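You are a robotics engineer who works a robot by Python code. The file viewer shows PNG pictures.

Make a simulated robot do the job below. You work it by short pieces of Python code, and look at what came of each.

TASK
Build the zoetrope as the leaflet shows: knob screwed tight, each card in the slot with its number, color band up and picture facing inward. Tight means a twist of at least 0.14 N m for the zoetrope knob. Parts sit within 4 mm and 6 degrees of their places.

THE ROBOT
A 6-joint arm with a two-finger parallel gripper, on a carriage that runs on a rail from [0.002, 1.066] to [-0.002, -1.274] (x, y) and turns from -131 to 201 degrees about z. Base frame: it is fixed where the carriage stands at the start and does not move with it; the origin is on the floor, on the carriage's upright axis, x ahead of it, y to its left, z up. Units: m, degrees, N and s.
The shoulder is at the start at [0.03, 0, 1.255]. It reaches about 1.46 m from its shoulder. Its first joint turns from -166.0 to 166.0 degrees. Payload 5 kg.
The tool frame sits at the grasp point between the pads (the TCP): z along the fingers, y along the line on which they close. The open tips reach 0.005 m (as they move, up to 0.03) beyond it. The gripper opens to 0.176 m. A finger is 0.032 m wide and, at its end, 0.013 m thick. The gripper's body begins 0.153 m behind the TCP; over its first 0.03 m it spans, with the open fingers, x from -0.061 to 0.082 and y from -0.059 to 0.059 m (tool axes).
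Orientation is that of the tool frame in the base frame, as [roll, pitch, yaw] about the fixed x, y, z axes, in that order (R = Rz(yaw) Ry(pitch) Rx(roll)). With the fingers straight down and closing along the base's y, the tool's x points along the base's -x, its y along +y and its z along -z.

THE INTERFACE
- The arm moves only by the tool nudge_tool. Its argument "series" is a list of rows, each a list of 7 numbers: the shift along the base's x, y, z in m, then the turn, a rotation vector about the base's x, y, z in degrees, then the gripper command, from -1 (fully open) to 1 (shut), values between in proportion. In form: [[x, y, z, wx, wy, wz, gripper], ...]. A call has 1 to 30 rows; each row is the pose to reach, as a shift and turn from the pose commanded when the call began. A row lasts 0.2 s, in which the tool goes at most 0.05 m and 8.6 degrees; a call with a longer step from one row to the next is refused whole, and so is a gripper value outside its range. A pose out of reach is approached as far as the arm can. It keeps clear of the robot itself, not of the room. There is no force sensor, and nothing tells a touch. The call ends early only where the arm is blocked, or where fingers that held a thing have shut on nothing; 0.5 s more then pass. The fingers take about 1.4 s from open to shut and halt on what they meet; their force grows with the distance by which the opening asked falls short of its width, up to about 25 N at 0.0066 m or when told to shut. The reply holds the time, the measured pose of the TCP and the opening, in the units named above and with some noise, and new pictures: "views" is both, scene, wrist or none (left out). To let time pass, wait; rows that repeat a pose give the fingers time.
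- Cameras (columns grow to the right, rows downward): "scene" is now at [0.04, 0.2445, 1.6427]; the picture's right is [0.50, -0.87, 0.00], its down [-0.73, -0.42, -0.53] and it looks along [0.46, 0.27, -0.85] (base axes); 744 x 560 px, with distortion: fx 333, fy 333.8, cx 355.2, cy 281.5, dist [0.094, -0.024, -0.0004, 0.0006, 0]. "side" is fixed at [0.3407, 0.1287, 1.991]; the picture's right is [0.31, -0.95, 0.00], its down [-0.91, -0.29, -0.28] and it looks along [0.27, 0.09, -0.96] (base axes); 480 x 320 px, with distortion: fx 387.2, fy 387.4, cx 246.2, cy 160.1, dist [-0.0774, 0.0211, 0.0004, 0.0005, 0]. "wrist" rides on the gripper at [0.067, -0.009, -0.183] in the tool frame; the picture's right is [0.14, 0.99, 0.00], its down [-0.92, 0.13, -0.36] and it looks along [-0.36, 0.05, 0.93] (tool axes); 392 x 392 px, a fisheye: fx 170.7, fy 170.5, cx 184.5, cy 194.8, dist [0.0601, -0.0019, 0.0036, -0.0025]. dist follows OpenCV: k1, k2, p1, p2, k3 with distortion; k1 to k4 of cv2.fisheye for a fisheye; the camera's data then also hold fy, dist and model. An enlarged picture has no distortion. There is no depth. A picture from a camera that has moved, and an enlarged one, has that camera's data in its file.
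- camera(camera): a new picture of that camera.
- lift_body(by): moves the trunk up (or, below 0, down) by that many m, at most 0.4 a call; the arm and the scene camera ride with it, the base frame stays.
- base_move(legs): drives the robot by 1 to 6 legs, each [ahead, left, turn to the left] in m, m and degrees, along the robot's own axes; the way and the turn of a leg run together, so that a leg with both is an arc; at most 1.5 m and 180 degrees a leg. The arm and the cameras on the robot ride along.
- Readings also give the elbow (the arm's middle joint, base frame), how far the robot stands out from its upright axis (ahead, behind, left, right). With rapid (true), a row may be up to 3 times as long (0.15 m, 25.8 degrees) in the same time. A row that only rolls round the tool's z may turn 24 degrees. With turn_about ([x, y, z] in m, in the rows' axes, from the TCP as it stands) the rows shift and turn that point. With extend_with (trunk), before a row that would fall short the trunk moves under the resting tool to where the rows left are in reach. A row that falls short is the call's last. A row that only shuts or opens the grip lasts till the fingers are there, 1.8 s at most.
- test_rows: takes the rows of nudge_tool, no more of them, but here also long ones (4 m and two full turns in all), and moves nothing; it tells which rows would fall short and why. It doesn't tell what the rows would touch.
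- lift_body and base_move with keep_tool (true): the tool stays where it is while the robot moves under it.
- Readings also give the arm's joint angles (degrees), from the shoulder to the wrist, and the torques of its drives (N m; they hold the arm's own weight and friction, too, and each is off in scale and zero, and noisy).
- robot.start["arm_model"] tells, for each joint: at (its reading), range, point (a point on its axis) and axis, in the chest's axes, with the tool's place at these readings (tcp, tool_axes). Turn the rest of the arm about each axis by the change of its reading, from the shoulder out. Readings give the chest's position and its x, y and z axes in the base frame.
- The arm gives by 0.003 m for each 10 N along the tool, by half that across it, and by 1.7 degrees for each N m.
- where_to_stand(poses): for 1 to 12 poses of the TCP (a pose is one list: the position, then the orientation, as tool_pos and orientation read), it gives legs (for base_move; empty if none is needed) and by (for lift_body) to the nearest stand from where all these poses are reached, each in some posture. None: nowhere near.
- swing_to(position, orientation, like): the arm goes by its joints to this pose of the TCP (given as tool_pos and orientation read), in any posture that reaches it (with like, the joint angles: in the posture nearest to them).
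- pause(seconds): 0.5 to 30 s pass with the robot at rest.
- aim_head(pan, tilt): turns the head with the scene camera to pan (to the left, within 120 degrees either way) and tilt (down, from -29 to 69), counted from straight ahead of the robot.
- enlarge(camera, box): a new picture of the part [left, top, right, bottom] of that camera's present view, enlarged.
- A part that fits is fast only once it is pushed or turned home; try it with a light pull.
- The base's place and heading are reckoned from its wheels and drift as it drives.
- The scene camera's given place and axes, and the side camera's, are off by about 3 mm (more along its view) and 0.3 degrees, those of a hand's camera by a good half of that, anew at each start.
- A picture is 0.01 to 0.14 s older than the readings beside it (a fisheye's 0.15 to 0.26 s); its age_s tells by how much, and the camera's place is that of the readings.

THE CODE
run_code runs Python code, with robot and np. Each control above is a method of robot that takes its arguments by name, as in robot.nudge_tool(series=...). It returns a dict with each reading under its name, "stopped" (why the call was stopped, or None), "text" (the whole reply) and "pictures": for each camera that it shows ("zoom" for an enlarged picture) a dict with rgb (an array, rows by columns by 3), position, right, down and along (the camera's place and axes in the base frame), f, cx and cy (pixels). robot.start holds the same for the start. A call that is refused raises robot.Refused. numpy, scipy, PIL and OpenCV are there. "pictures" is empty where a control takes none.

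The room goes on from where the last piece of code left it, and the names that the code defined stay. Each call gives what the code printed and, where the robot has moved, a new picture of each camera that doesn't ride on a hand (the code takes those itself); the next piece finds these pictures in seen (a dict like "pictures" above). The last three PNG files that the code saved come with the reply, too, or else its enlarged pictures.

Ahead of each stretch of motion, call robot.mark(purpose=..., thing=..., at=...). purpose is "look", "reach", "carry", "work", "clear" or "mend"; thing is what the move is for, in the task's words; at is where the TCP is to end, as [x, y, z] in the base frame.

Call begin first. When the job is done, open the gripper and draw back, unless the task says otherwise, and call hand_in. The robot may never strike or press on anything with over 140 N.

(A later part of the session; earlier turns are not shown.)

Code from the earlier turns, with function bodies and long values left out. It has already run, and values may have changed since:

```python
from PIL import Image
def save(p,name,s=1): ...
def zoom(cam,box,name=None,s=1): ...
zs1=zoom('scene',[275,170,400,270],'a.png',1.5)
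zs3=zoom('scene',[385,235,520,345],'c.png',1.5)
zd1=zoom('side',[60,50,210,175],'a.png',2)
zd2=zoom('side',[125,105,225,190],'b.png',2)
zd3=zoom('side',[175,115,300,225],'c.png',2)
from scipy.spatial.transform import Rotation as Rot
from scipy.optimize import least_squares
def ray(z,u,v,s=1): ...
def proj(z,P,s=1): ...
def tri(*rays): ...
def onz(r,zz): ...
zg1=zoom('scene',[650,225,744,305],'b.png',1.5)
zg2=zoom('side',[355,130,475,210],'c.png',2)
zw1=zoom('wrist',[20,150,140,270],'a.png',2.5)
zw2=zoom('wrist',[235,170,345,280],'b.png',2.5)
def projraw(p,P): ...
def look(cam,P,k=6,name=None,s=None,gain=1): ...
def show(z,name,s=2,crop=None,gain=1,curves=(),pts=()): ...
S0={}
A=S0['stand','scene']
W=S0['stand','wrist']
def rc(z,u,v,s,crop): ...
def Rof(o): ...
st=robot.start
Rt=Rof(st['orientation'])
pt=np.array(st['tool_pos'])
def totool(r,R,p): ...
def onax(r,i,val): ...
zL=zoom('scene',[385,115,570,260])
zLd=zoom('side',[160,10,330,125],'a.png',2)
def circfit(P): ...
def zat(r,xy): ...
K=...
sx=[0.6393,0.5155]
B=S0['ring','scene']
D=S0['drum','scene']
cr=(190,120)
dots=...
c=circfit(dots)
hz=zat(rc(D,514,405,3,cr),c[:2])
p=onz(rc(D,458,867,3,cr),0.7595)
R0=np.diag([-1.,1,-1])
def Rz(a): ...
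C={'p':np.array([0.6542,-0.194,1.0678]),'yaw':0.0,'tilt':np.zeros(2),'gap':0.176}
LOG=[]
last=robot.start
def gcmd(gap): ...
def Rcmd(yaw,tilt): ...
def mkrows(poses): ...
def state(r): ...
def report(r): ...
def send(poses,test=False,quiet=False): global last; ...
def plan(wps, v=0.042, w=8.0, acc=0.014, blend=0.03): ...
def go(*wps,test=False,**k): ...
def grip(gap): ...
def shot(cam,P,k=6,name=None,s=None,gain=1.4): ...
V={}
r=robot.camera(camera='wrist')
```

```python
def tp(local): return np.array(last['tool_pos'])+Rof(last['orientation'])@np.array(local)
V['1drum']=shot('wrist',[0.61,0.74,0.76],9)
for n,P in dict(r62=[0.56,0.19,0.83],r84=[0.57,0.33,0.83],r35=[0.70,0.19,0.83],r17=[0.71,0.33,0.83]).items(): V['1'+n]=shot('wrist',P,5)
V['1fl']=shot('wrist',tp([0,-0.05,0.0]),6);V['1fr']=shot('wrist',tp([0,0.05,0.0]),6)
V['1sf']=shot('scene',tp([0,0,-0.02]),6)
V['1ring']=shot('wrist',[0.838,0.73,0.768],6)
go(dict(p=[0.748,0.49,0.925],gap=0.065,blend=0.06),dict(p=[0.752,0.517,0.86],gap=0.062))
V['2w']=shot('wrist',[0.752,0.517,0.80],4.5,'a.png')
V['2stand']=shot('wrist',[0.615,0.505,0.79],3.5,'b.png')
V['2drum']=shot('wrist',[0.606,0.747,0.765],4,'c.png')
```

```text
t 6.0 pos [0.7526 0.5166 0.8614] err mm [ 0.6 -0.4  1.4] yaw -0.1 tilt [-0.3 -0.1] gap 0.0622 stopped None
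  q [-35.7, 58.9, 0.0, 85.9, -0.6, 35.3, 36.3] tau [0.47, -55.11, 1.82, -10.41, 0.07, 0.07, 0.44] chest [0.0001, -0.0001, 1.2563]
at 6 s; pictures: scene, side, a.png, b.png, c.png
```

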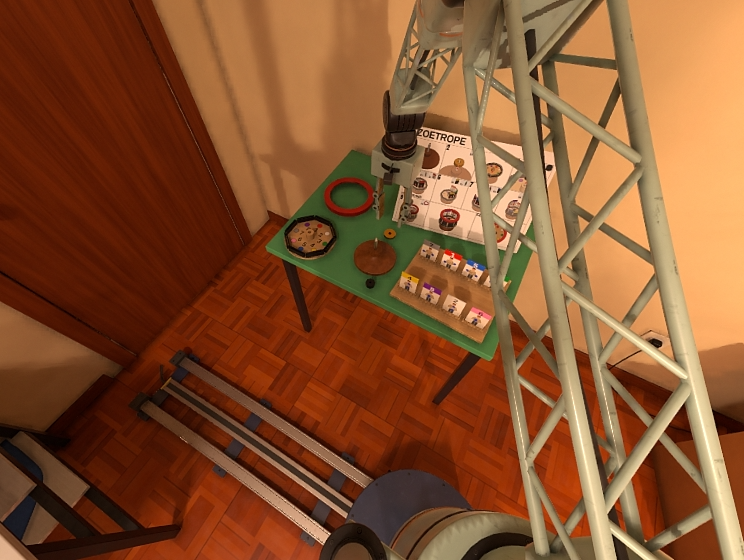

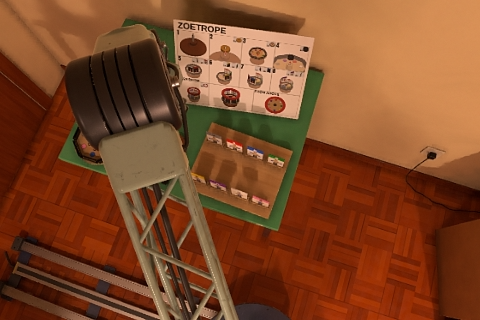

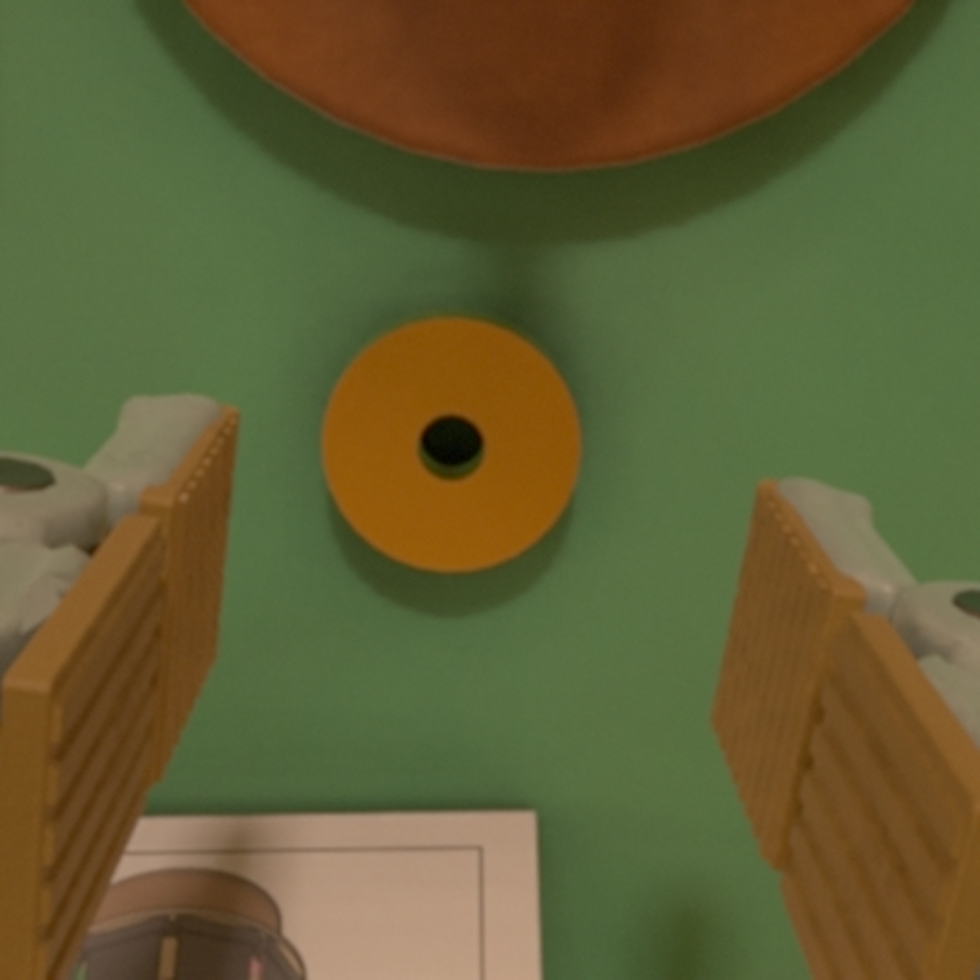

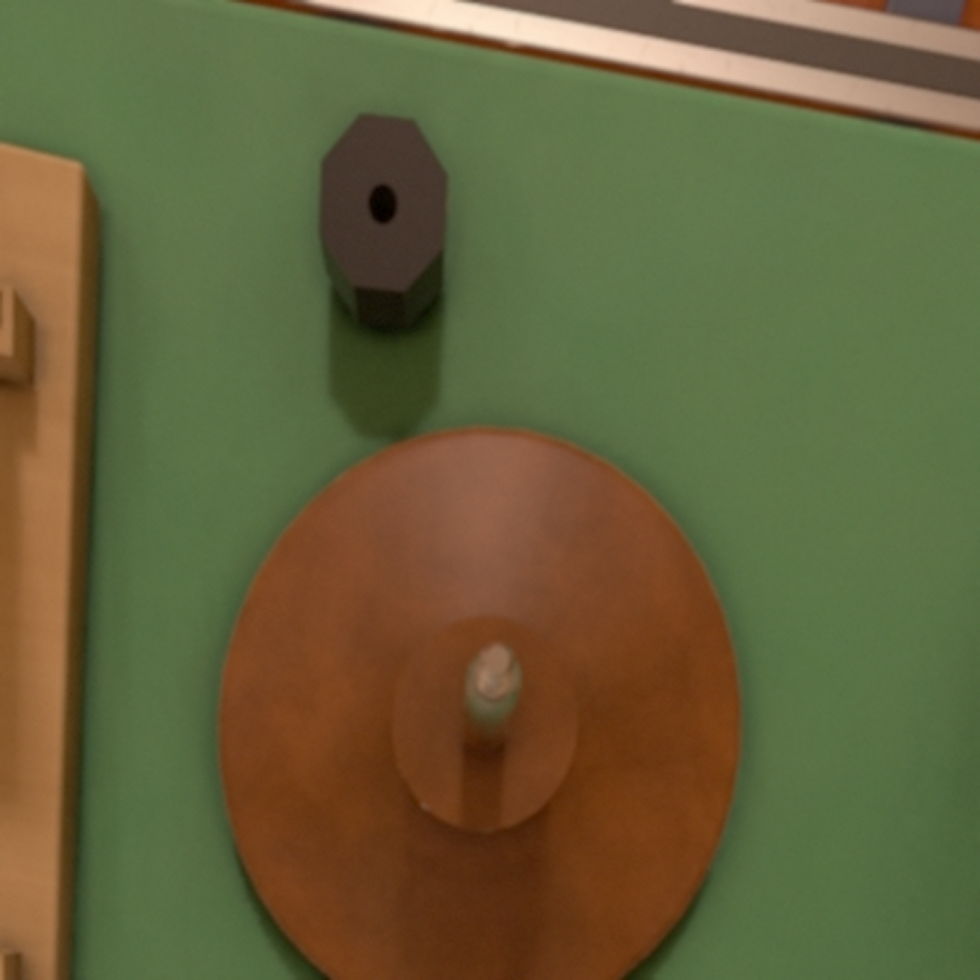

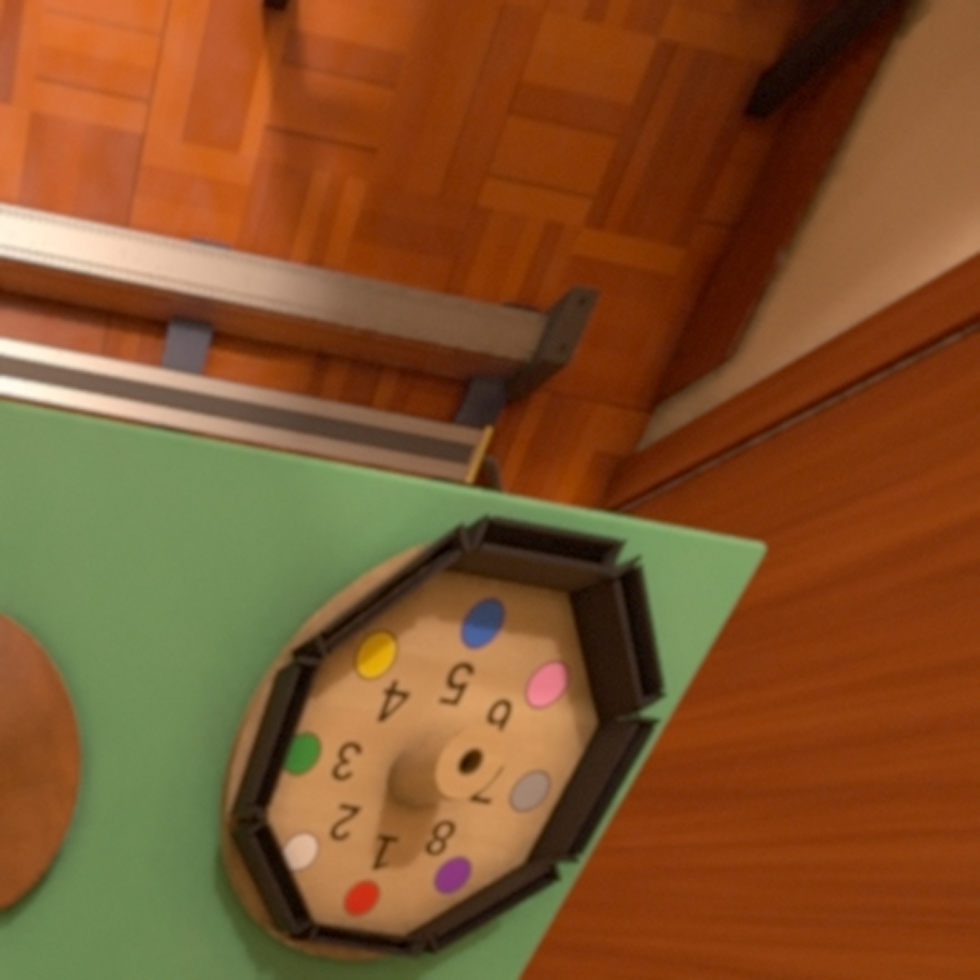

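```python
V['2drum']=shot('wrist',[0.606,0.747,0.765],5.5)
V['2ring']=shot('wrist',[0.838,0.73,0.768],3.6)
V['2sp']=shot('wrist',[0.640,0.515,0.83],8)
V['2k']=shot('wrist',[0.54,0.478,0.77],8)
V['2r84']=shot('wrist',[0.57,0.31,0.83],4.5);V['2r17']=shot('wrist',[0.71,0.31,0.83],4.5)
V['2sf']=shot('scene',tp([0,0,-0.0]),6)
from scipy.ndimage import map_coordinates,gaussian_filter
def circ(c,r,n=72,a0=0,a1=360):
    t=np.radians(np.linspace(a0,a1,n));return np.array(c)+r*np.c_[np.cos(t),np.sin(t),0*t]
def edges(z,uv,nrm,w,sig=0.7,vec=None):
    im=gaussian_filter(255*(z['rgb']/255.)**0.8,(sig,sig,0));H,Wd=im.shape[:2]
    t=np.arange(-w,w+0.01,0.25);Q=uv[:,None,:]+nrm[:,None,:]*t[None,:,None]
    pr=np.stack([map_coordinates(im[...,c],[Q[...,1],Q[...,0]],order=3,mode='nearest') for c in range(3)],-1)
    g=np.gradient(pr,0.25,axis=1);g=np.linalg.norm(g,axis=2) if vec is None else g@np.array(vec,float)
    i=g[:,1:-1].argmax(1)+1;k=np.arange(len(i));a,b,c=g[k,i-1],g[k,i],g[k,i+1]
    off=t[i]+0.25*np.clip(0.5*(a-c)/(a-2*b+c-1e-9),-1,1)
    E=uv+nrm*off[:,None]
    ok=(E[:,0]>2)&(E[:,0]<Wd-3)&(E[:,1]>2)&(E[:,1]<H-3)&(b>=a)&(b>=c)&(b>1.0)
    return E,b,ok
def back(z,E,h): return np.array([onz(ray(z,u,v),h) for u,v in E])
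def fitc(z,c,r,w=6,vec=None,a0=0,a1=357,fixr=False,n=120):
    c=np.array(c,float)
    for ww in (w,max(2.5,w/2),2):
        P=circ(c,r,n,a0,a1);uv=proj(z,P);tg=np.gradient(uv,axis=0);nr=np.c_[tg[:,1],-tg[:,0]];nr/=np.linalg.norm(nr,axis=1)[:,None]
        nr*=np.sign(((uv-proj(z,c))*nr).sum(1))[:,None]
        E,b,ok=edges(z,uv,nr,ww,vec=vec);Q=back(z,E[ok],c[2])
        sc=abs((c-z['position'])@z['along'])/z['f']
        f=lambda x:(np.linalg.norm(Q[:,:2]-x[:2],axis=1)-(r if fixr else x[2]))/sc
        s=least_squares(f,[c[0],c[1],r],loss='soft_l1',f_scale=0.5,x_scale=sc);s=least_squares(f,s.x,loss='cauchy',f_scale=0.4,x_scale=sc)
        c[:2]=s.x[:2];r=r if fixr else s.x[2]
    return c,r,float((abs(s.fun)<0.7).sum()/n)
for (n,c),z in S0.items(): z['st']=0;z['tp']=pt;z['tR']=Rt
OBS=[]
def addc(name,z,c,r,w=6,uv=None,s=1,**k):
    if uv is not None: c=onz(ray(z,*uv,s),c[2])
    c,r,q=fitc(z,c,r,w,**k);print(name,z['cam'],z['st'],c,round(r*1000,2),round(q,2))
    if q>0.5: OBS.append((name,z,proj(z,c)))
    return c
Wc=[0.752,0.517,0.763];Kc=[0.539,0.478,0.773]
addc('washer',A,[0.75,0.5166,0.7634],0.0202,3);addc('washer',W,Wc,0.02,3,(230,792),2.5);addc('washer',V['1stand'],Wc,0.02,3,(248,913),2.5);addc('washer',V['2w'],Wc,0.02,3,(451,447),2.5)
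addc('washer',S0['stand','side'],onz(ray(zd2,498,109,2),0.763),0.02,3)
addc('knob',A,[0.5373,0.4774,0.7732],0.0032,2);addc('knob',W,Kc,0.0032,2,(548,200),2.5);addc('knob',V['1stand'],Kc,0.0032,2,(386,260),2.5);addc('knob',V['2k'],onz(ray(V['2stand'],382,203,2.5),0.773),0.0032,3)
addc('knob',S0['stand','side'],onz(ray(zd2,402,561,2),0.773),0.0032,2)
def adddots(z,c1,h,a=0.2,pre='d',which=range(8)):
    cen=np.array(c1)-0.058*np.array([np.cos(np.radians(a)),np.sin(np.radians(a)),0])
    for i in which:
        t=np.radians(a-45*i)
        try: addc(pre+str(i+1),z,cen+0.058*np.array([np.cos(t),np.sin(t),0]),0.0088,4)
        except Exception as e: print(i,'fail')
adddots(D,dots[0],0.7595,which=[0,1,5,6,7]);adddots(S0['drum','side'],onz(ray(zd1,340,380,2),0.7595),0.7595,which=[0,1,5,6,7])
adddots(V['1drum'],onz(ray(V['1stand'],939,767,2.5),0.7595),0.7595,which=[0,5,7]);adddots(V['2drum'],[0.664,0.746,0.7595],0.7595,which=[0,1,5,6,7])
addc('ring',B,[0.836,0.7294,0.768],0.071,3,a0=120,a1=300)
show(V['2sf'],'a.png',4,crop=[270,160,480,420],gain=1.4,pts=[tp([a,b,0.03]) for a in(-.016,.016) for b in (-.031,.031)])
show(V['2sp'],'b.png',2.5,gain=1.5);show(V['2drum'],'c.png',2.5,gain=1.5)
```

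```text
washer scene 0 [0.75   0.5168 0.7634] 20.01 1.0
washer wrist 0 [0.756  0.5215 0.763 ] 20.32 0.93
washer wrist 1 [0.7567 0.518  0.763 ] 20.68 1.0
washer wrist 2 [0.7544 0.5116 0.763 ] 20.59 1.0
washer side 0 [0.7535 0.5109 0.763 ] 20.08 1.0
knob scene 0 [0.5371 0.4774 0.7732] 3.27 1.0
knob wrist 0 [0.5404 0.4811 0.773 ] 2.94 1.0
knob wrist 1 [0.5406 0.4784 0.773 ] 2.97 1.0
knob wrist 2 [0.5376 0.4726 0.773 ] 3.23 1.0
knob side 0 [0.5401 0.4726 0.773 ] 3.02 0.8
d1 scene 0 [0.661  0.7458 0.7595] 9.19 1.0
d2 scene 0 [0.6442 0.7047 0.7595] 8.24 1.0
d6 scene 0 [0.5617 0.7865 0.7595] 8.21 1.0
d7 scene 0 [0.6025 0.803  0.7595] 8.73 0.74
d8 scene 0 [0.6438 0.7868 0.7595] 9.18 1.0
d1 side 0 [0.6648 0.7407 0.7595] 9.25 1.0
d2 side 0 [0.6477 0.6996 0.7595] 8.2 1.0
d6 side 0 [0.5655 0.782  0.7595] 8.14 1.0
d7 side 0 [0.6068 0.7982 0.7595] 8.77 0.74
d8 side 0 [0.6478 0.7818 0.7595] 9.22 1.0
d1 wrist 1 [0.6665 0.754  0.7595] 9.27 1.0
d6 wrist 1 [0.5654 0.796  0.7595] 8.26 1.0
d8 wrist 1 [0.6493 0.7962 0.7595] 9.26 1.0
d1 wrist 2 [0.6633 0.747  0.7595] 9.34 1.0
d2 wrist 2 [0.6457 0.7047 0.7595] 8.46 0.83
d6 wrist 2 [0.5614 0.7893 0.7595] 8.35 1.0
d7 wrist 2 [0.6035 0.8061 0.7595] 8.95 0.83
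d8 wrist 2 [0.6458 0.7894 0.7595] 9.32 1.0
ring scene 0 [0.8359 0.7297 0.768 ] 71.06 0.97
at 6 s; pictures: a.png, b.png, c.png
```

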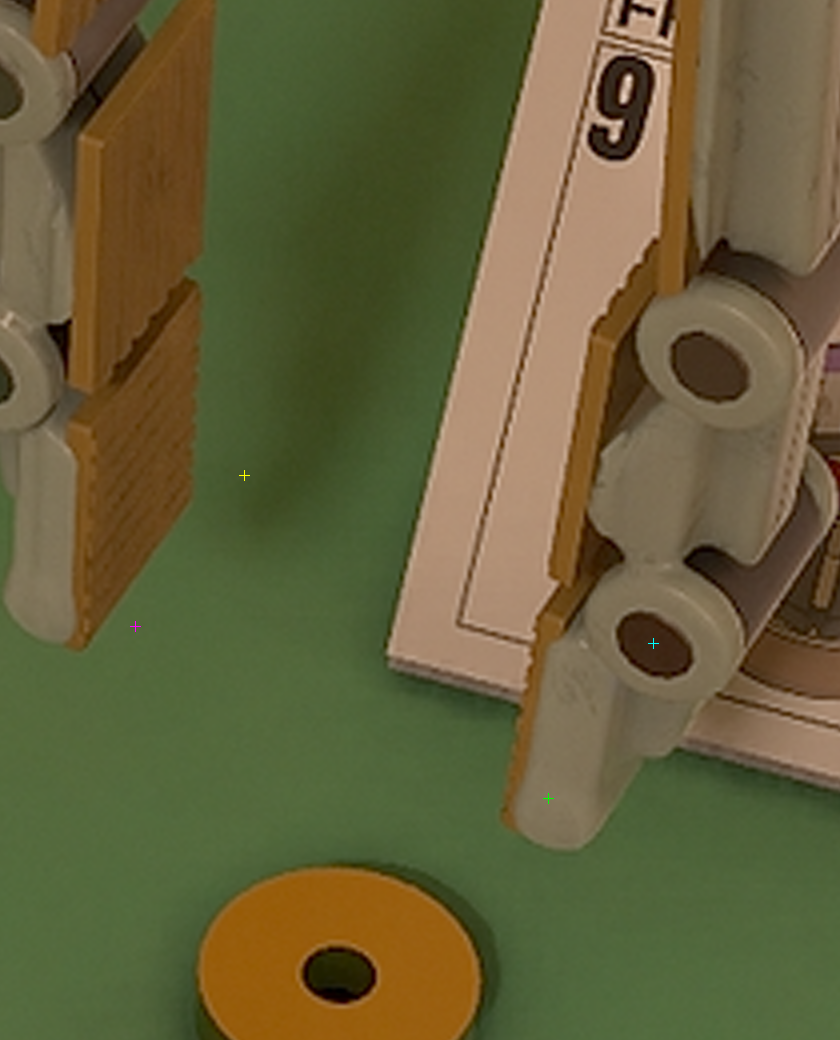

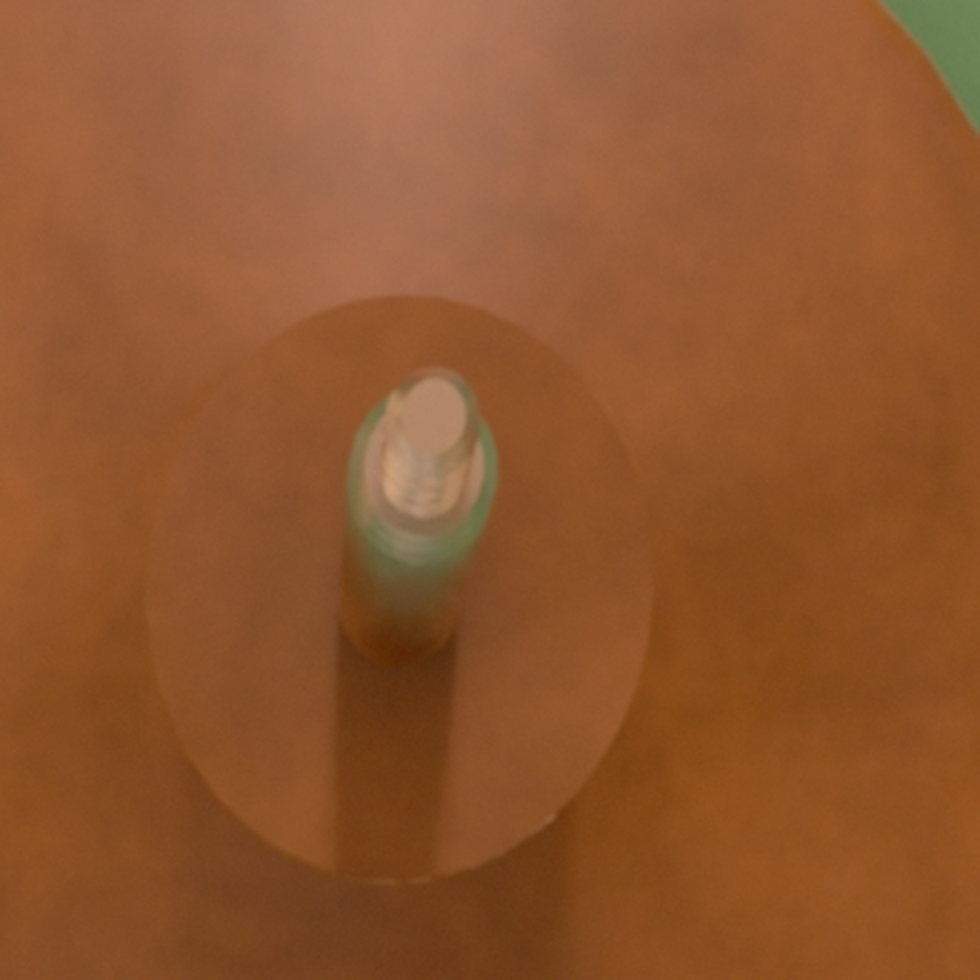

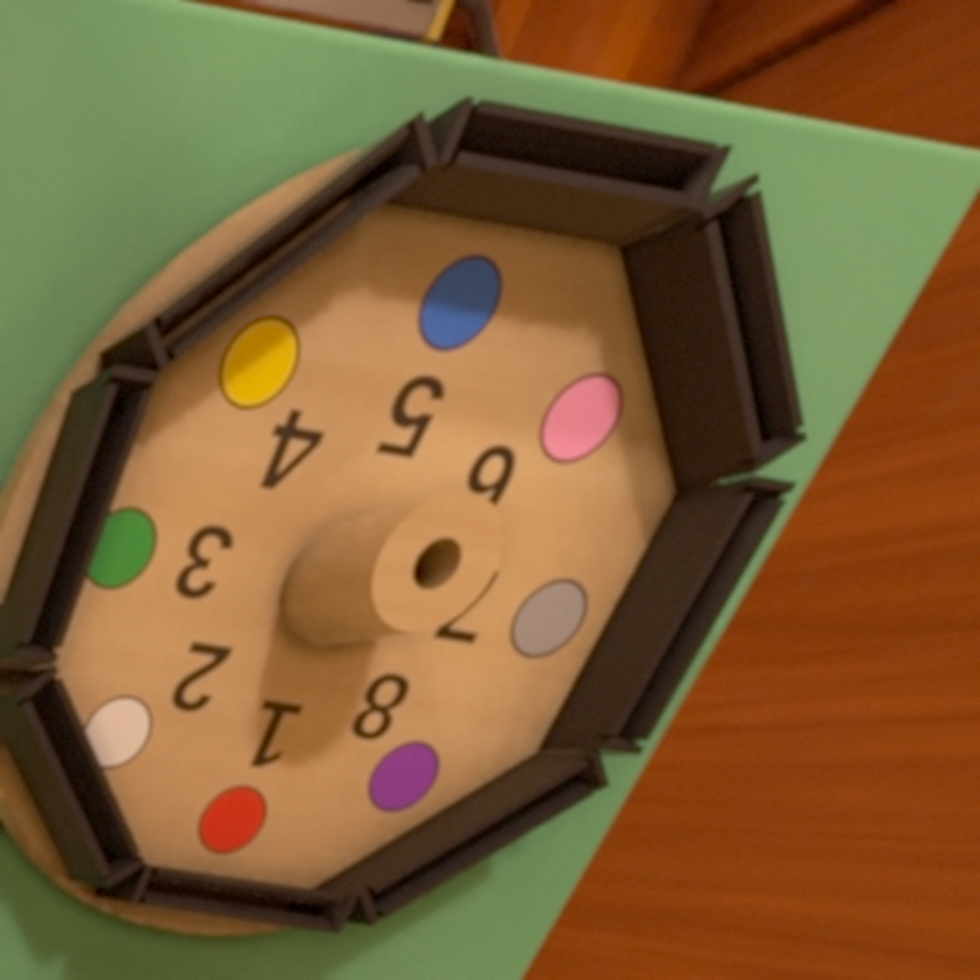

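```python
V['2fl']=shot('wrist',tp([0.01,-0.04,-0.02]),5);V['2fr']=shot('wrist',tp([0.01,0.04,-0.02]),5)
def mont(ims,name):
    h=max(i.shape[0] for i in ims);Image.fromarray(np.hstack([np.pad(i,((0,h-i.shape[0]),(0,0),(0,0))) for i in ims])).save(name)
mont([show(V['2fl'],None,2,gain=1.4),show(V['2fr'],None,2,gain=1.4)],'a.png')
mont([show(V['1fl'],None,2,gain=1.4),show(V['1fr'],None,2,gain=1.4)],'b.png')
mont([show(V['1sf'],None,2,crop=[150,80,600,480],gain=1.4),show(V['2sf'],None,2,crop=[220,80,520,480],gain=1.4)],'c.png')
```

```text
at 6 s; pictures: a.png, b.png, c.png
```

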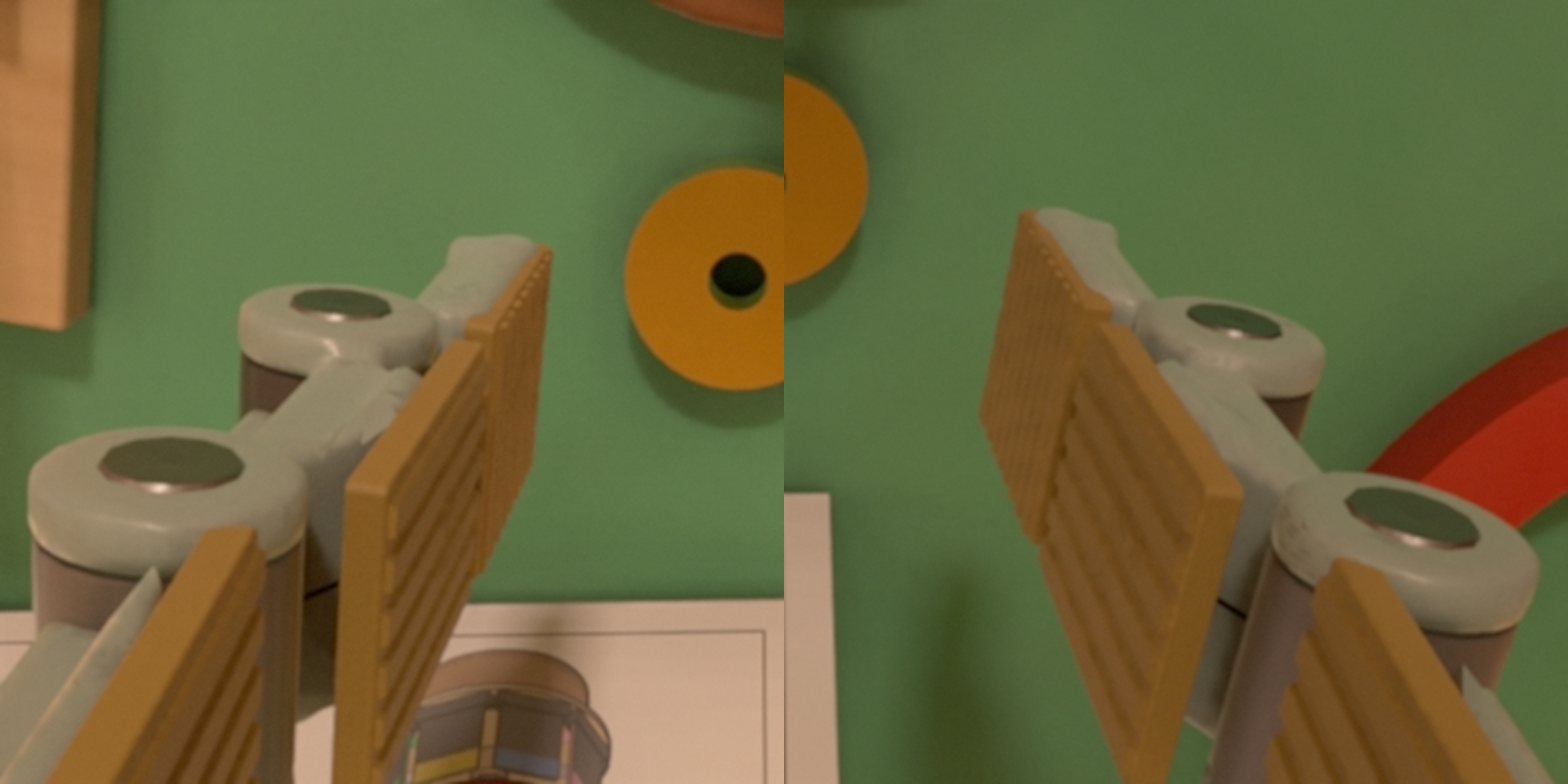

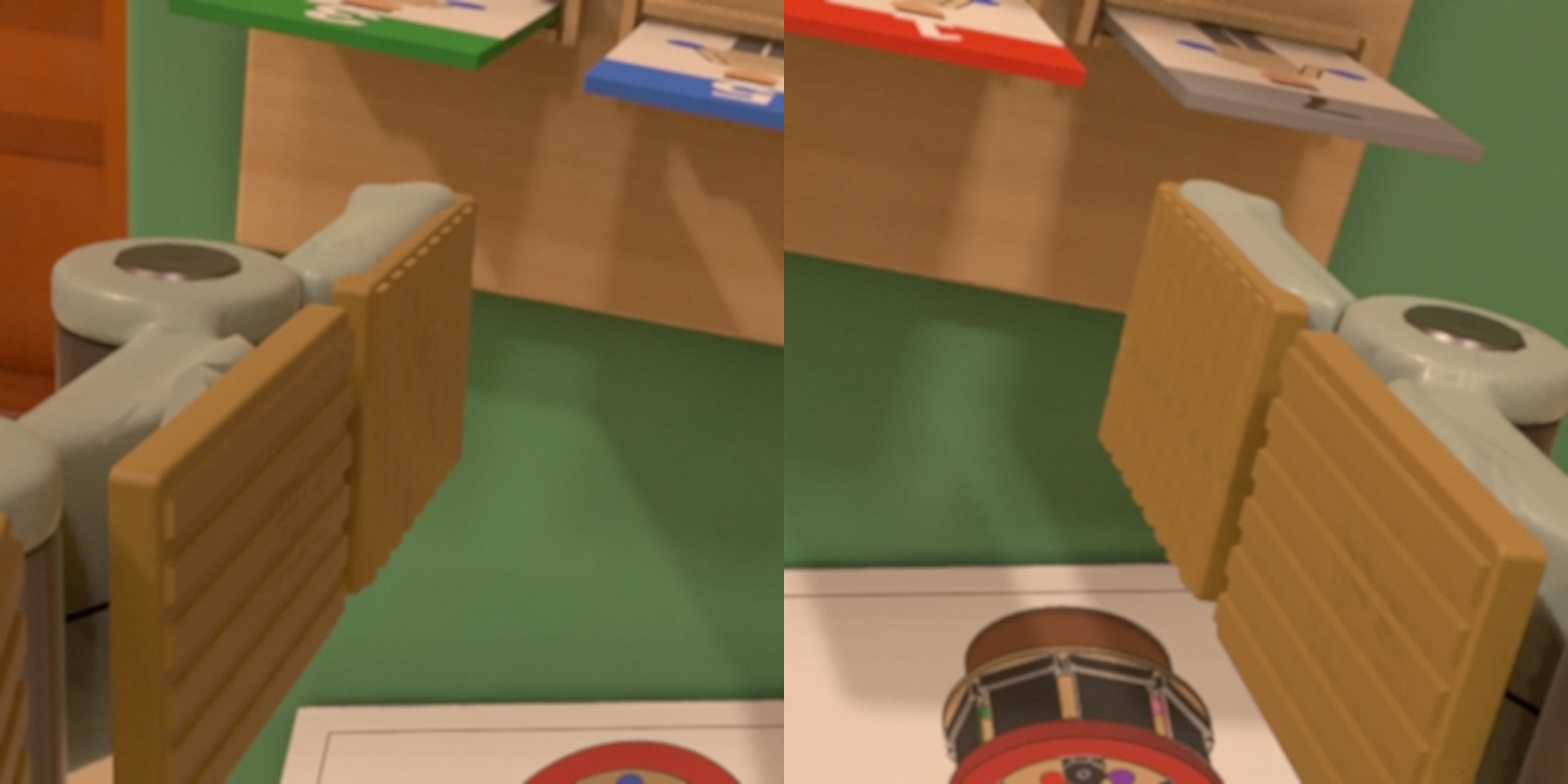

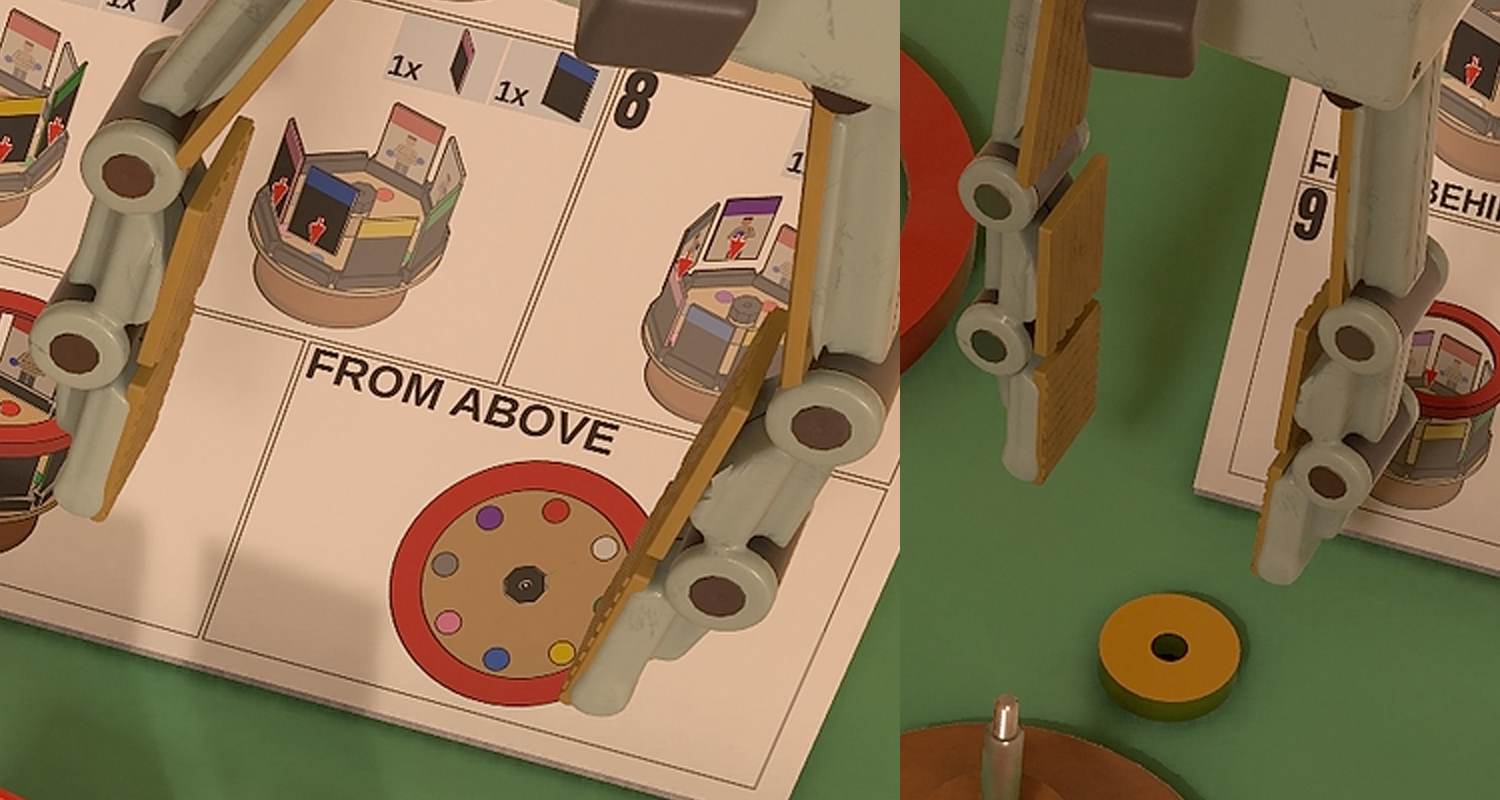

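```python
def px(u,v,s,crop=(0,0)): return np.array([(u+.5)/s-.5+crop[0],(v+.5)/s-.5+crop[1]])
for z,c in [(zw1,'wrist'),(zw2,'wrist'),(zg1,'scene'),(zg2,'side'),(zd2,'side'),(zd3,'side'),(zs3,'scene'),(zL,'scene'),(zLd,'side')]: z.update(cam=c,st=0,tp=pt,tR=Rt,gap=0.176)
FO=[]
def fo(z,s,crop,*items):
    for k,sy,u,v in items: FO.append((k,sy,z,px(u,v,s,crop)))
fo(zw1,2.5,(0,0),('t+',-1,832,234),('t-',-1,836,362),('j1',-1,622,267),('j2',-1,339,370))
fo(zw2,2.5,(0,0),('t+',1,140,213),('t-',1,101,335),('j1',1,352,300),('j2',1,622,472))
fo(zg1,1.5,(0,0),('j1',1,440,527),('j2',1,668,353));fo(zg2,2,(0,0),('j1',1,140,389),('j2',1,183,347),('j1',-1,829,601),('j2',-1,930,571))
fo(V['2fl'],2,(0,0),('t+',-1,552,250),('t-',-1,533,472),('j1',-1,341,304),('j2',-1,173,463))
fo(V['2fr'],2,(-392,0),('t+',1,1021,213),('t-',1,979,416),('j1',1,1233,321),('j2',1,1410,517))
fo(V['1fl'],2,(0,0),('t+',-1,475,199),('t-',-1,462,460),('j1',-1,178,262))
fo(V['1fr'],2,(-392,0),('t+',1,1159,185),('t-',1,1099,436),('j1',1,1464,328))
fo(V['1sf'],2,(150,80),('j1',1,74,353),('j2',1,128,176),('j1',-1,717,596),('j2',-1,821,427))
fo(V['2sf'],2,(220-450,80),('j1',1,989,347),('j2',1,992,200),('j1',-1,1326.5,482),('j2',-1,1354,343))
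fo(V['2sf'],4,(270,160),('t+',1,85,648),('t-',1,191,500))
OBS+= [('tip',A,px(430,310,3,(220,80))),('tip',W,px(849,605,2.5)),('tip',V['1stand'],px(585,635,2.5)),('tip',V['2sp'],px(435,414,2.5)),
('leafc',V['2w'],px(482,848,2.5)),('leafc',V['2sf'],px(459,624,4,(270,160))),('leafc',V['2fl'],px(763,631,2)),
('leafd',V['1fl'],px(329,732,2)),('leafd',zs3,px(1029,115,1.5))]
def rv(x): return Rot.from_rotvec(x).as_matrix()
CAL={'scene':np.zeros(6),'side':np.zeros(6),'wrist':np.zeros(6)};PN={}
def fix(z,cal=None,pn=None):
    cal=CAL if cal is None else cal;pn=PN if pn is None else pn
    c=cal[z['cam']];M=np.array([z['right'],z['down'],z['along']]).T;p=z['position']+M@c[:3];M=M@rv(c[3:6])
    if z['cam']=='wrist' and z.get('st') in pn:
        e=pn[z['st']];Rn=rv(e[3:]);p=z['tp']+e[:3]+Rn@(p-z['tp']);M=Rn@M
    o=dict(z);o.update(position=p,right=M[:,0],down=M[:,1],along=M[:,2],raw=z);return o
PT={}
def BA(sp=0.0004,sr=0.08,verbose=True):
    global FG,ZT
    names=sorted({n for n,_,_ in OBS if len({(z['cam'],z['st'] if z['cam']=='wrist' else 0) for m,z,_ in OBS if m==n})>1})
    ob=[o for o in OBS if o[0] in names]
    sts=sorted({z['st'] for _,z,_ in ob if z['cam']=='wrist'}|{z['st'] for _,_,z,_ in FO});fs=sorted({z['st'] for _,_,z,_ in FO})
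    gp={z['st']:z['gap'] for _,_,z,_ in FO}
    P0=[tri(*[ray(fix(z),*uv) for m,z,uv in ob if m==n])[0] for n in names]
    x0=np.r_[CAL['scene'],CAL['side'],CAL['wrist'],np.zeros(6*len(sts)),np.ravel(P0),[0.0155,0.02,0.015,0.05,0.02,0.015,0.098],np.ravel([[0.005 if gp[s]>0.17 else 0.028,gp[s]] for s in fs])]
    def unp(x):
        cal=dict(scene=x[:6],side=x[6:12],wrist=x[12:18]);i=18
        pn={s:x[i+6*j:i+6*j+6] for j,s in enumerate(sts)};i+=6*len(sts)
        P={n:x[i+3*j:i+3*j+3] for j,n in enumerate(names)};i+=3*len(names)
        fg=x[i:i+7];i+=7
        return cal,pn,P,fg,{s:x[i+2*j:i+2*j+2] for j,s in enumerate(fs)}
    def res(x):
        cal,pn,P,fg,zt=unp(x);out=[];cache={}
        def F(z):
            if id(z) not in cache: cache[id(z)]=fix(z,cal,pn)
            return cache[id(z)]
        for n,z,uv in ob: out+=list((proj(F(z),P[n])-uv)/0.5)
        for k,sy,z,uv in FO:
            t,g=zt[z['st']]
            l={'t+':[fg[0],sy*g/2,t],'t-':[-fg[0],sy*g/2,t],'j1':[fg[1],sy*(g/2+fg[2]),t-fg[3]],'j2':[fg[4],sy*(g/2+fg[5]),t-fg[6]]}[k]
            e=pn[z['st']];X=z['tp']+e[:3]+rv(e[3:])@z['tR']@np.array(l)
            out+=list((proj(F(z),X)-uv)/1.0)
        for c,(a,b) in dict(scene=(0.004,0.3),side=(0.004,0.3),wrist=(0.002,0.2)).items(): out+=list(cal[c][:3]/a)+list(np.degrees(cal[c][3:])/b)
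        for s in sts: out+=list(pn[s][:3]/sp)+list(np.degrees(pn[s][3:])/sr)
        for s in fs: out.append((zt[s][1]-gp[s])/0.0007)
        return np.array(out)
    s=least_squares(res,x0,x_scale=0.001,loss='soft_l1',f_scale=2,max_nfev=30)
    cal,pn,P,FG,ZT=unp(s.x);CAL.update(cal);PN.clear();PN.update(pn);PT.update(P)
    sd=unp(np.sqrt(np.diag(np.linalg.pinv(s.jac.T@s.jac))))
    print('cost',s.cost,len(s.fun)-len(s.x))
    for c in cal: print(c,np.round(cal[c][:3]*1000,2),np.round(np.degrees(cal[c][3:]),3))
    for c in pn: print('stop',c,np.round(pn[c][:3]*1000,2),np.round(np.degrees(pn[c][3:]),3))
    for n in P: print(n,P[n],np.round(sd[2][n]*1000,2))
    print(FG,ZT)
    R=s.fun[:2*(len(ob)+len(FO))].reshape(-1,2)
    for o,r in zip(ob+FO,R):
        if np.linalg.norm(r)>2: print('big',o[0],o[-2]['cam'],o[-2]['st'],r)
BA()
```

```text
cost 116.19183959730277 110
scene [ 6.5  -0.22 -2.99] [ 0.151 -0.04   0.219]
side [2.91 3.09 0.64] [ 0.227 -0.181 -0.036]
wrist [ 0.54 -0.07 -0.02] [-0.041 -0.205 -0.121]
stop 0 [0.02 0.12 0.06] [ 0.108  0.025 -0.015]
stop 1 [-0.67 -0.28  0.16] [-0.144  0.042  0.088]
stop 2 [ 0.64  0.25 -0.24] [-0.012 -0.018 -0.001]
d1 [0.6645 0.7401 0.766 ] [0.76 0.77 1.91]
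d2 [0.6474 0.6991 0.7658] [0.74 0.71 1.92]
d6 [0.5655 0.7812 0.7656] [0.77 0.79 1.89]
d7 [0.6064 0.7976 0.7657] [0.79 0.83 1.92]
d8 [0.6475 0.7812 0.7659] [0.78 0.81 1.92]
knob [0.5408 0.4728 0.777 ] [0.63 0.47 1.78]
leafc [0.821  0.5254 0.77  ] [0.96 0.5  2.27]
leafd [0.882  0.1295 0.7751] [1.8  0.7  2.98]
tip [0.6407 0.5098 0.863 ] [0.55 0.41 1.77]
washer [0.7538 0.5114 0.7681] [0.65 0.48 1.86]
[0.0158 0.0173 0.0181 0.0438 0.0173 0.0196 0.0935] {0: array([0.003, 0.175]), 1: array([0.0242, 0.1012]), 2: array([0.0302, 0.0632])}
big leafd scene 0 [-2.0268  0.207 ]
big t+ wrist 0 [ 1.5521 -1.3273]
big j1 wrist 0 [ 1.1582 -2.3479]
big j2 wrist 0 [ 0.3811 -2.5287]
big t+ wrist 0 [ 1.6345 -1.7607]
big j1 wrist 0 [ 1.7411 -1.1634]
big j2 wrist 0 [ 4.0499 -0.5207]
big t+ wrist 2 [1.5759 1.3707]
big t- wrist 2 [ 0.8633 -2.8145]
big j1 wrist 2 [2.383  1.7392]
big j2 wrist 2 [2.8173 1.3595]
big t- wrist 2 [1.4799 1.3969]
big t+ wrist 1 [-3.5959  0.0289]
big t- wrist 1 [-4.4837 -0.6218]
big j1 wrist 1 [-6.7865 -0.188 ]
big t+ wrist 1 [-6.2176 -0.8532]
big t- wrist 1 [-6.2957  0.4252]
big j1 wrist 1 [-6.7168 -0.4073]
big j2 scene 2 [-1.4481  1.4364]
big j2 scene 2 [1.0008 1.899 ]
at 6 s; pictures: none, as the robot has not moved
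```

```python
for z in (zw1,V['1stand'],V['1fl'],V['2w'],V['2drum'],V['2fl']):
    M=np.array([z['right'],z['down'],z['along']]).T
    print(z['st'],z['position'],z['tR'].T@(z['position']-z['tp']),Rot.from_matrix(z['tR'].T@M).as_rotvec(degrees=True),z['age_s'])
for z in (A,V['1sf'],V['2sf']): print(z['position'],z['right'],z['along'])
AM=robot.start['arm_model']
def fk(q,chest):
    p=np.array(AM['tcp']);R=np.array(AM['tool_axes']).T
    for j in range(6,-1,-1):
        a=np.array(AM['axis'][j]);
        if not a.any(): continue
        Rj=rv(a/np.linalg.norm(a)*np.radians(q[j]-AM['at'][j]));o=np.array(AM['point'][j]);p=o+Rj@(p-o);R=Rj@R
    return p+chest,R
for r in [robot.start]+[l[1] for l in LOG]:
    p,R=fk(r['joint angles'],r['chest position']);print(p,Rot.from_matrix(R).as_euler('xyz',degrees=True),r['tool_pos'],r['orientation'])
```

```text
0 [ 0.5877 -0.2053  1.2513] [ 0.0668 -0.011  -0.1834] [-17.4585 -15.3969  81.0191] 0.175
1 [0.6482 0.24   1.1747] [ 0.0682 -0.0096 -0.1837] [-17.5972 -15.3767  81.1066] 0.172
1 [0.6482 0.24   1.1747] [ 0.0682 -0.0096 -0.1837] [-17.5972 -15.3767  81.1066] 0.172
2 [0.6833 0.5064 1.0455] [ 0.069  -0.0113 -0.1842] [-17.461  -15.3249  81.0978] 0.171
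2 [0.6833 0.5064 1.0455] [ 0.069  -0.0113 -0.1842] [-17.461  -15.3249  81.0978] 0.171
2 [0.6833 0.5064 1.0455] [ 0.069  -0.0113 -0.1842] [-17.461  -15.3249  81.0978] 0.171
[0.04   0.2445 1.6427] [ 0.4991 -0.8665  0.    ] [ 0.4631  0.2667 -0.8452]
[0.0401 0.2445 1.6428] [ 0.4991 -0.8666  0.    ] [ 0.4631  0.2667 -0.8452]
[0.0398 0.2444 1.6428] [ 0.4991 -0.8665  0.    ] [ 0.4632  0.2668 -0.8451]
[ 0.656  -0.1949  1.0696] [-179.9732    0.0859 -179.9943] [0.6542, -0.194, 1.0678] [179.9, -0.1, -180.0]
[0.715  0.2485 0.9912] [-179.5361   -0.2637  179.8157] [0.7155, 0.2478, 0.9906] [-179.5, -0.3, 179.8]
[0.7514 0.5158 0.8618] [-179.6553    0.1148  179.8961] [0.7526, 0.5166, 0.8614] [-179.7, 0.1, 179.9]
at 6 s; pictures: none, as the robot has not moved
```

```python
CAMP={0:zw1,1:V['1fl'],2:V['2w']};RD={0:robot.start,1:LOG[0][1],2:LOG[1][1]}
def camM(z): return Rot.from_matrix(np.array([z['right'],z['down'],z['along']]).T).as_matrix()
def mount():
    ps=[];Rs=[]
    for s,z in CAMP.items():
        r=RD[s];R=Rof(r['orientation']);ps.append(R.T@(z['position']-r['tool_pos']));Rs.append(R.T@camM(z))
    return np.mean(ps,0),Rot.from_matrix(Rs).mean().as_matrix(),np.std(ps,0)
MP,MR,_=mount();print(MP)
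def toolof(s):
    z=CAMP[s];R=camM(z)@MR.T;return z['position']-R@MP,R
def now():
    s=len(LOG)
    if s not in CAMP: CAMP[s]=robot.camera(camera='wrist')['pictures']['wrist'];RD[s]=last
    return toolof(s)
def tp(local): p,R=now();return p+R@np.array(local)
def report(r):
    p,R=now();M=R@R0.T;yaw=np.degrees(np.arctan2(M[1,0],M[0,0]));t=Rot.from_matrix(M@Rz(-yaw)).as_rotvec(degrees=True)[:2]
    print('st',len(LOG),'t',r['clock'],'pos',p,'err mm',np.round((p-C['p'])*1000,1),'yaw %.2f'%yaw,'tilt',np.round(t,2),'gap',r['finger_gap'],'stopped',r['stopped'])
    print('  q',r['joint angles'],'tau',r['joint torques'],'chest',r['chest position'][2])
def shot(cam,P,k=6,name=None,s=None,gain=1.4):
    z=look(cam,P,k,name,s,gain);z['st']=len(LOG);z['tp'],z['tR']=now();z['gap']=last['finger_gap'];return z
def retool():
    for z in [o[-2] for o in OBS+FO]+list(V.values())+list(S0.values()): z['tp'],z['tR']=toolof(z['st'])
retool();BA(0.0003,0.03);report(last)
```

```text
[ 0.068  -0.0106 -0.1837]
cost 37.51131235892474 110
scene [ 6.46 -1.63 -1.42] [ 0.102 -0.054  0.322]
side [1.43 0.44 0.3 ] [ 0.105 -0.127 -0.019]
wrist [-0.05  0.06  0.73] [ 0.082 -0.059 -0.073]
stop 0 [0.08 0.27 0.01] [ 0.039 -0.006 -0.031]
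stop 1 [-0.56 -0.77  0.1 ] [-0.096  0.019  0.058]
stop 2 [ 0.36  0.29 -0.11] [ 0.014 -0.009 -0.007]
d1 [0.6641 0.7395 0.7673] [0.55 0.66 1.84]
d2 [0.6471 0.6986 0.767 ] [0.55 0.61 1.86]
d6 [0.5654 0.7805 0.7672] [0.56 0.65 1.81]
d7 [0.6062 0.7968 0.7672] [0.57 0.69 1.84]
d8 [0.6472 0.7804 0.7674] [0.56 0.69 1.84]
knob [0.5407 0.4731 0.7774] [0.48 0.38 1.75]
leafc [0.8197 0.5255 0.7708] [0.81 0.41 2.2 ]
leafd [0.8804 0.1301 0.7755] [1.56 0.63 2.79]
tip [0.6406 0.5098 0.8633] [0.4  0.35 1.76]
washer [0.7533 0.5115 0.7681] [0.49 0.4  1.83]
[0.0157 0.0173 0.0178 0.0442 0.0174 0.0191 0.0941] {0: array([0.0047, 0.1768]), 1: array([0.0253, 0.1018]), 2: array([0.0289, 0.0623])}
big j1 side 0 [-2.0811  0.0277]
big t- wrist 2 [-0.658  -3.6695]
st 2 t 6.0 pos [0.7515 0.5159 0.8618] err mm [-0.5 -1.1  1.8] yaw -0.12 tilt [-0.3  -0.04] gap 0.0622 stopped None
  q [-35.7, 58.9, 0.0, 85.9, -0.6, 35.3, 36.3] tau [0.47, -55.11, 1.82, -10.41, 0.07, 0.07, 0.44] chest 1.2563
at 6 s; pictures: none, as the robot has not moved
```

```python
robot.mark(purpose='reach',thing='washer',at=[0.7533,0.5115,0.791])
go(dict(p=[0.7535,0.5118,0.80],gap=0.056))
V['3w']=shot('wrist',[0.7533,0.5115,0.775],4.5,'a.png')
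V['3drum']=shot('wrist',[0.606,0.74,0.77],6.5)
V['3sp']=shot('wrist',[0.6406,0.51,0.84],7,'c.png')
V['3k']=shot('wrist',PT['knob'],8)
V['3sf']=shot('scene',tp([0,0,-0.0]),6)
V['3fl']=shot('wrist',tp([0.01,-0.04,-0.02]),5);V['3fr']=shot('wrist',tp([0.01,0.04,-0.02]),5)
def addf(name,z,c,r,w=5,**k):
    f=fix(z);c,r,q=fitc(f,c,r,w,**k);print(name,z['cam'],z['st'],c,round(r*1000,2),round(q,2))
    if q>0.5: OBS.append((name,z,proj(f,c)))
    return c
addf('washer',V['3w'],PT['washer'],0.02);addf('knob',V['3k'],PT['knob'],0.0032,4)
for n in ['d1','d6','d8']: addf(n,V['3drum'],PT[n],0.0088,4)
show(fix(V['3sf']),'b.png',4,crop=[260,140,500,400],gain=1.4,pts=[tp([a,b*last['finger_gap']/2,0.0293]) for a in(-.0157,.0157) for b in (-1,1)])
BA(0.0003,0.03)
```

```text
st 3 t 7.4 pos [0.7545 0.5116 0.7985] err mm [ 1.  -0.2 -1.5] yaw 0.04 tilt [-0.02  0.05] gap 0.0577 stopped None
  q [-35.2, 63.2, 0.0, 84.9, -0.2, 31.9, 35.5] tau [0.62, -58.52, 0.67, -11.78, 0.17, 0.23, 0.0] chest 1.2563
washer wrist 3 [0.7534 0.5114 0.7681] 20.21 0.28
knob wrist 3 [0.5411 0.4729 0.7774] 3.11 0.24
d1 wrist 3 [0.6635 0.7357 0.7673] 8.61 0.37
d6 wrist 3 [0.5664 0.7759 0.7672] 7.87 1.0
d8 wrist 3 [0.647  0.7759 0.7674] 8.78 0.8
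cost 49.67652617257091 114
scene [ 5.79 -1.72 -1.24] [0.053 0.001 0.278]
side [1.2  0.11 0.87] [ 0.072 -0.097 -0.04 ]
wrist [0.15 0.18 0.74] [ 0.132 -0.118 -0.076]
stop 0 [0.08 0.19 0.05] [ 0.032 -0.005 -0.024]
stop 1 [-0.63 -0.95 -0.07] [-0.15   0.014  0.06 ]
stop 2 [ 0.34 -0.04 -0.91] [-0.011 -0.021 -0.001]
stop 3 [0.04 0.5  1.02] [ 0.029  0.015 -0.013]
d1 [0.664  0.7392 0.7659] [0.47 0.61 1.9 ]
d2 [0.6469 0.6982 0.7658] [0.48 0.57 1.91]
d6 [0.5652 0.7802 0.7658] [0.47 0.58 1.86]
d7 [0.606  0.7965 0.7658] [0.5  0.65 1.89]
d8 [0.6471 0.7801 0.7659] [0.46 0.64 1.89]
knob [0.5405 0.4726 0.7767] [0.43 0.34 1.78]
leafc [0.8196 0.525  0.77  ] [0.77 0.36 2.22]
leafd [0.88   0.1295 0.7756] [1.54 0.63 2.79]
tip [0.6405 0.5095 0.8624] [0.36 0.3  1.78]
washer [0.7532 0.511  0.7672] [0.43 0.35 1.86]
[0.0157 0.0174 0.0177 0.0443 0.0174 0.019  0.0942] {0: array([0.0047, 0.1767]), 1: array([0.0255, 0.1019]), 2: array([0.029 , 0.0623])}
big j1 side 0 [-2.0051 -0.0142]
big t- wrist 2 [-0.5734 -3.5716]
at 7 s; pictures: scene, side, a.png, c.png, b.png
```

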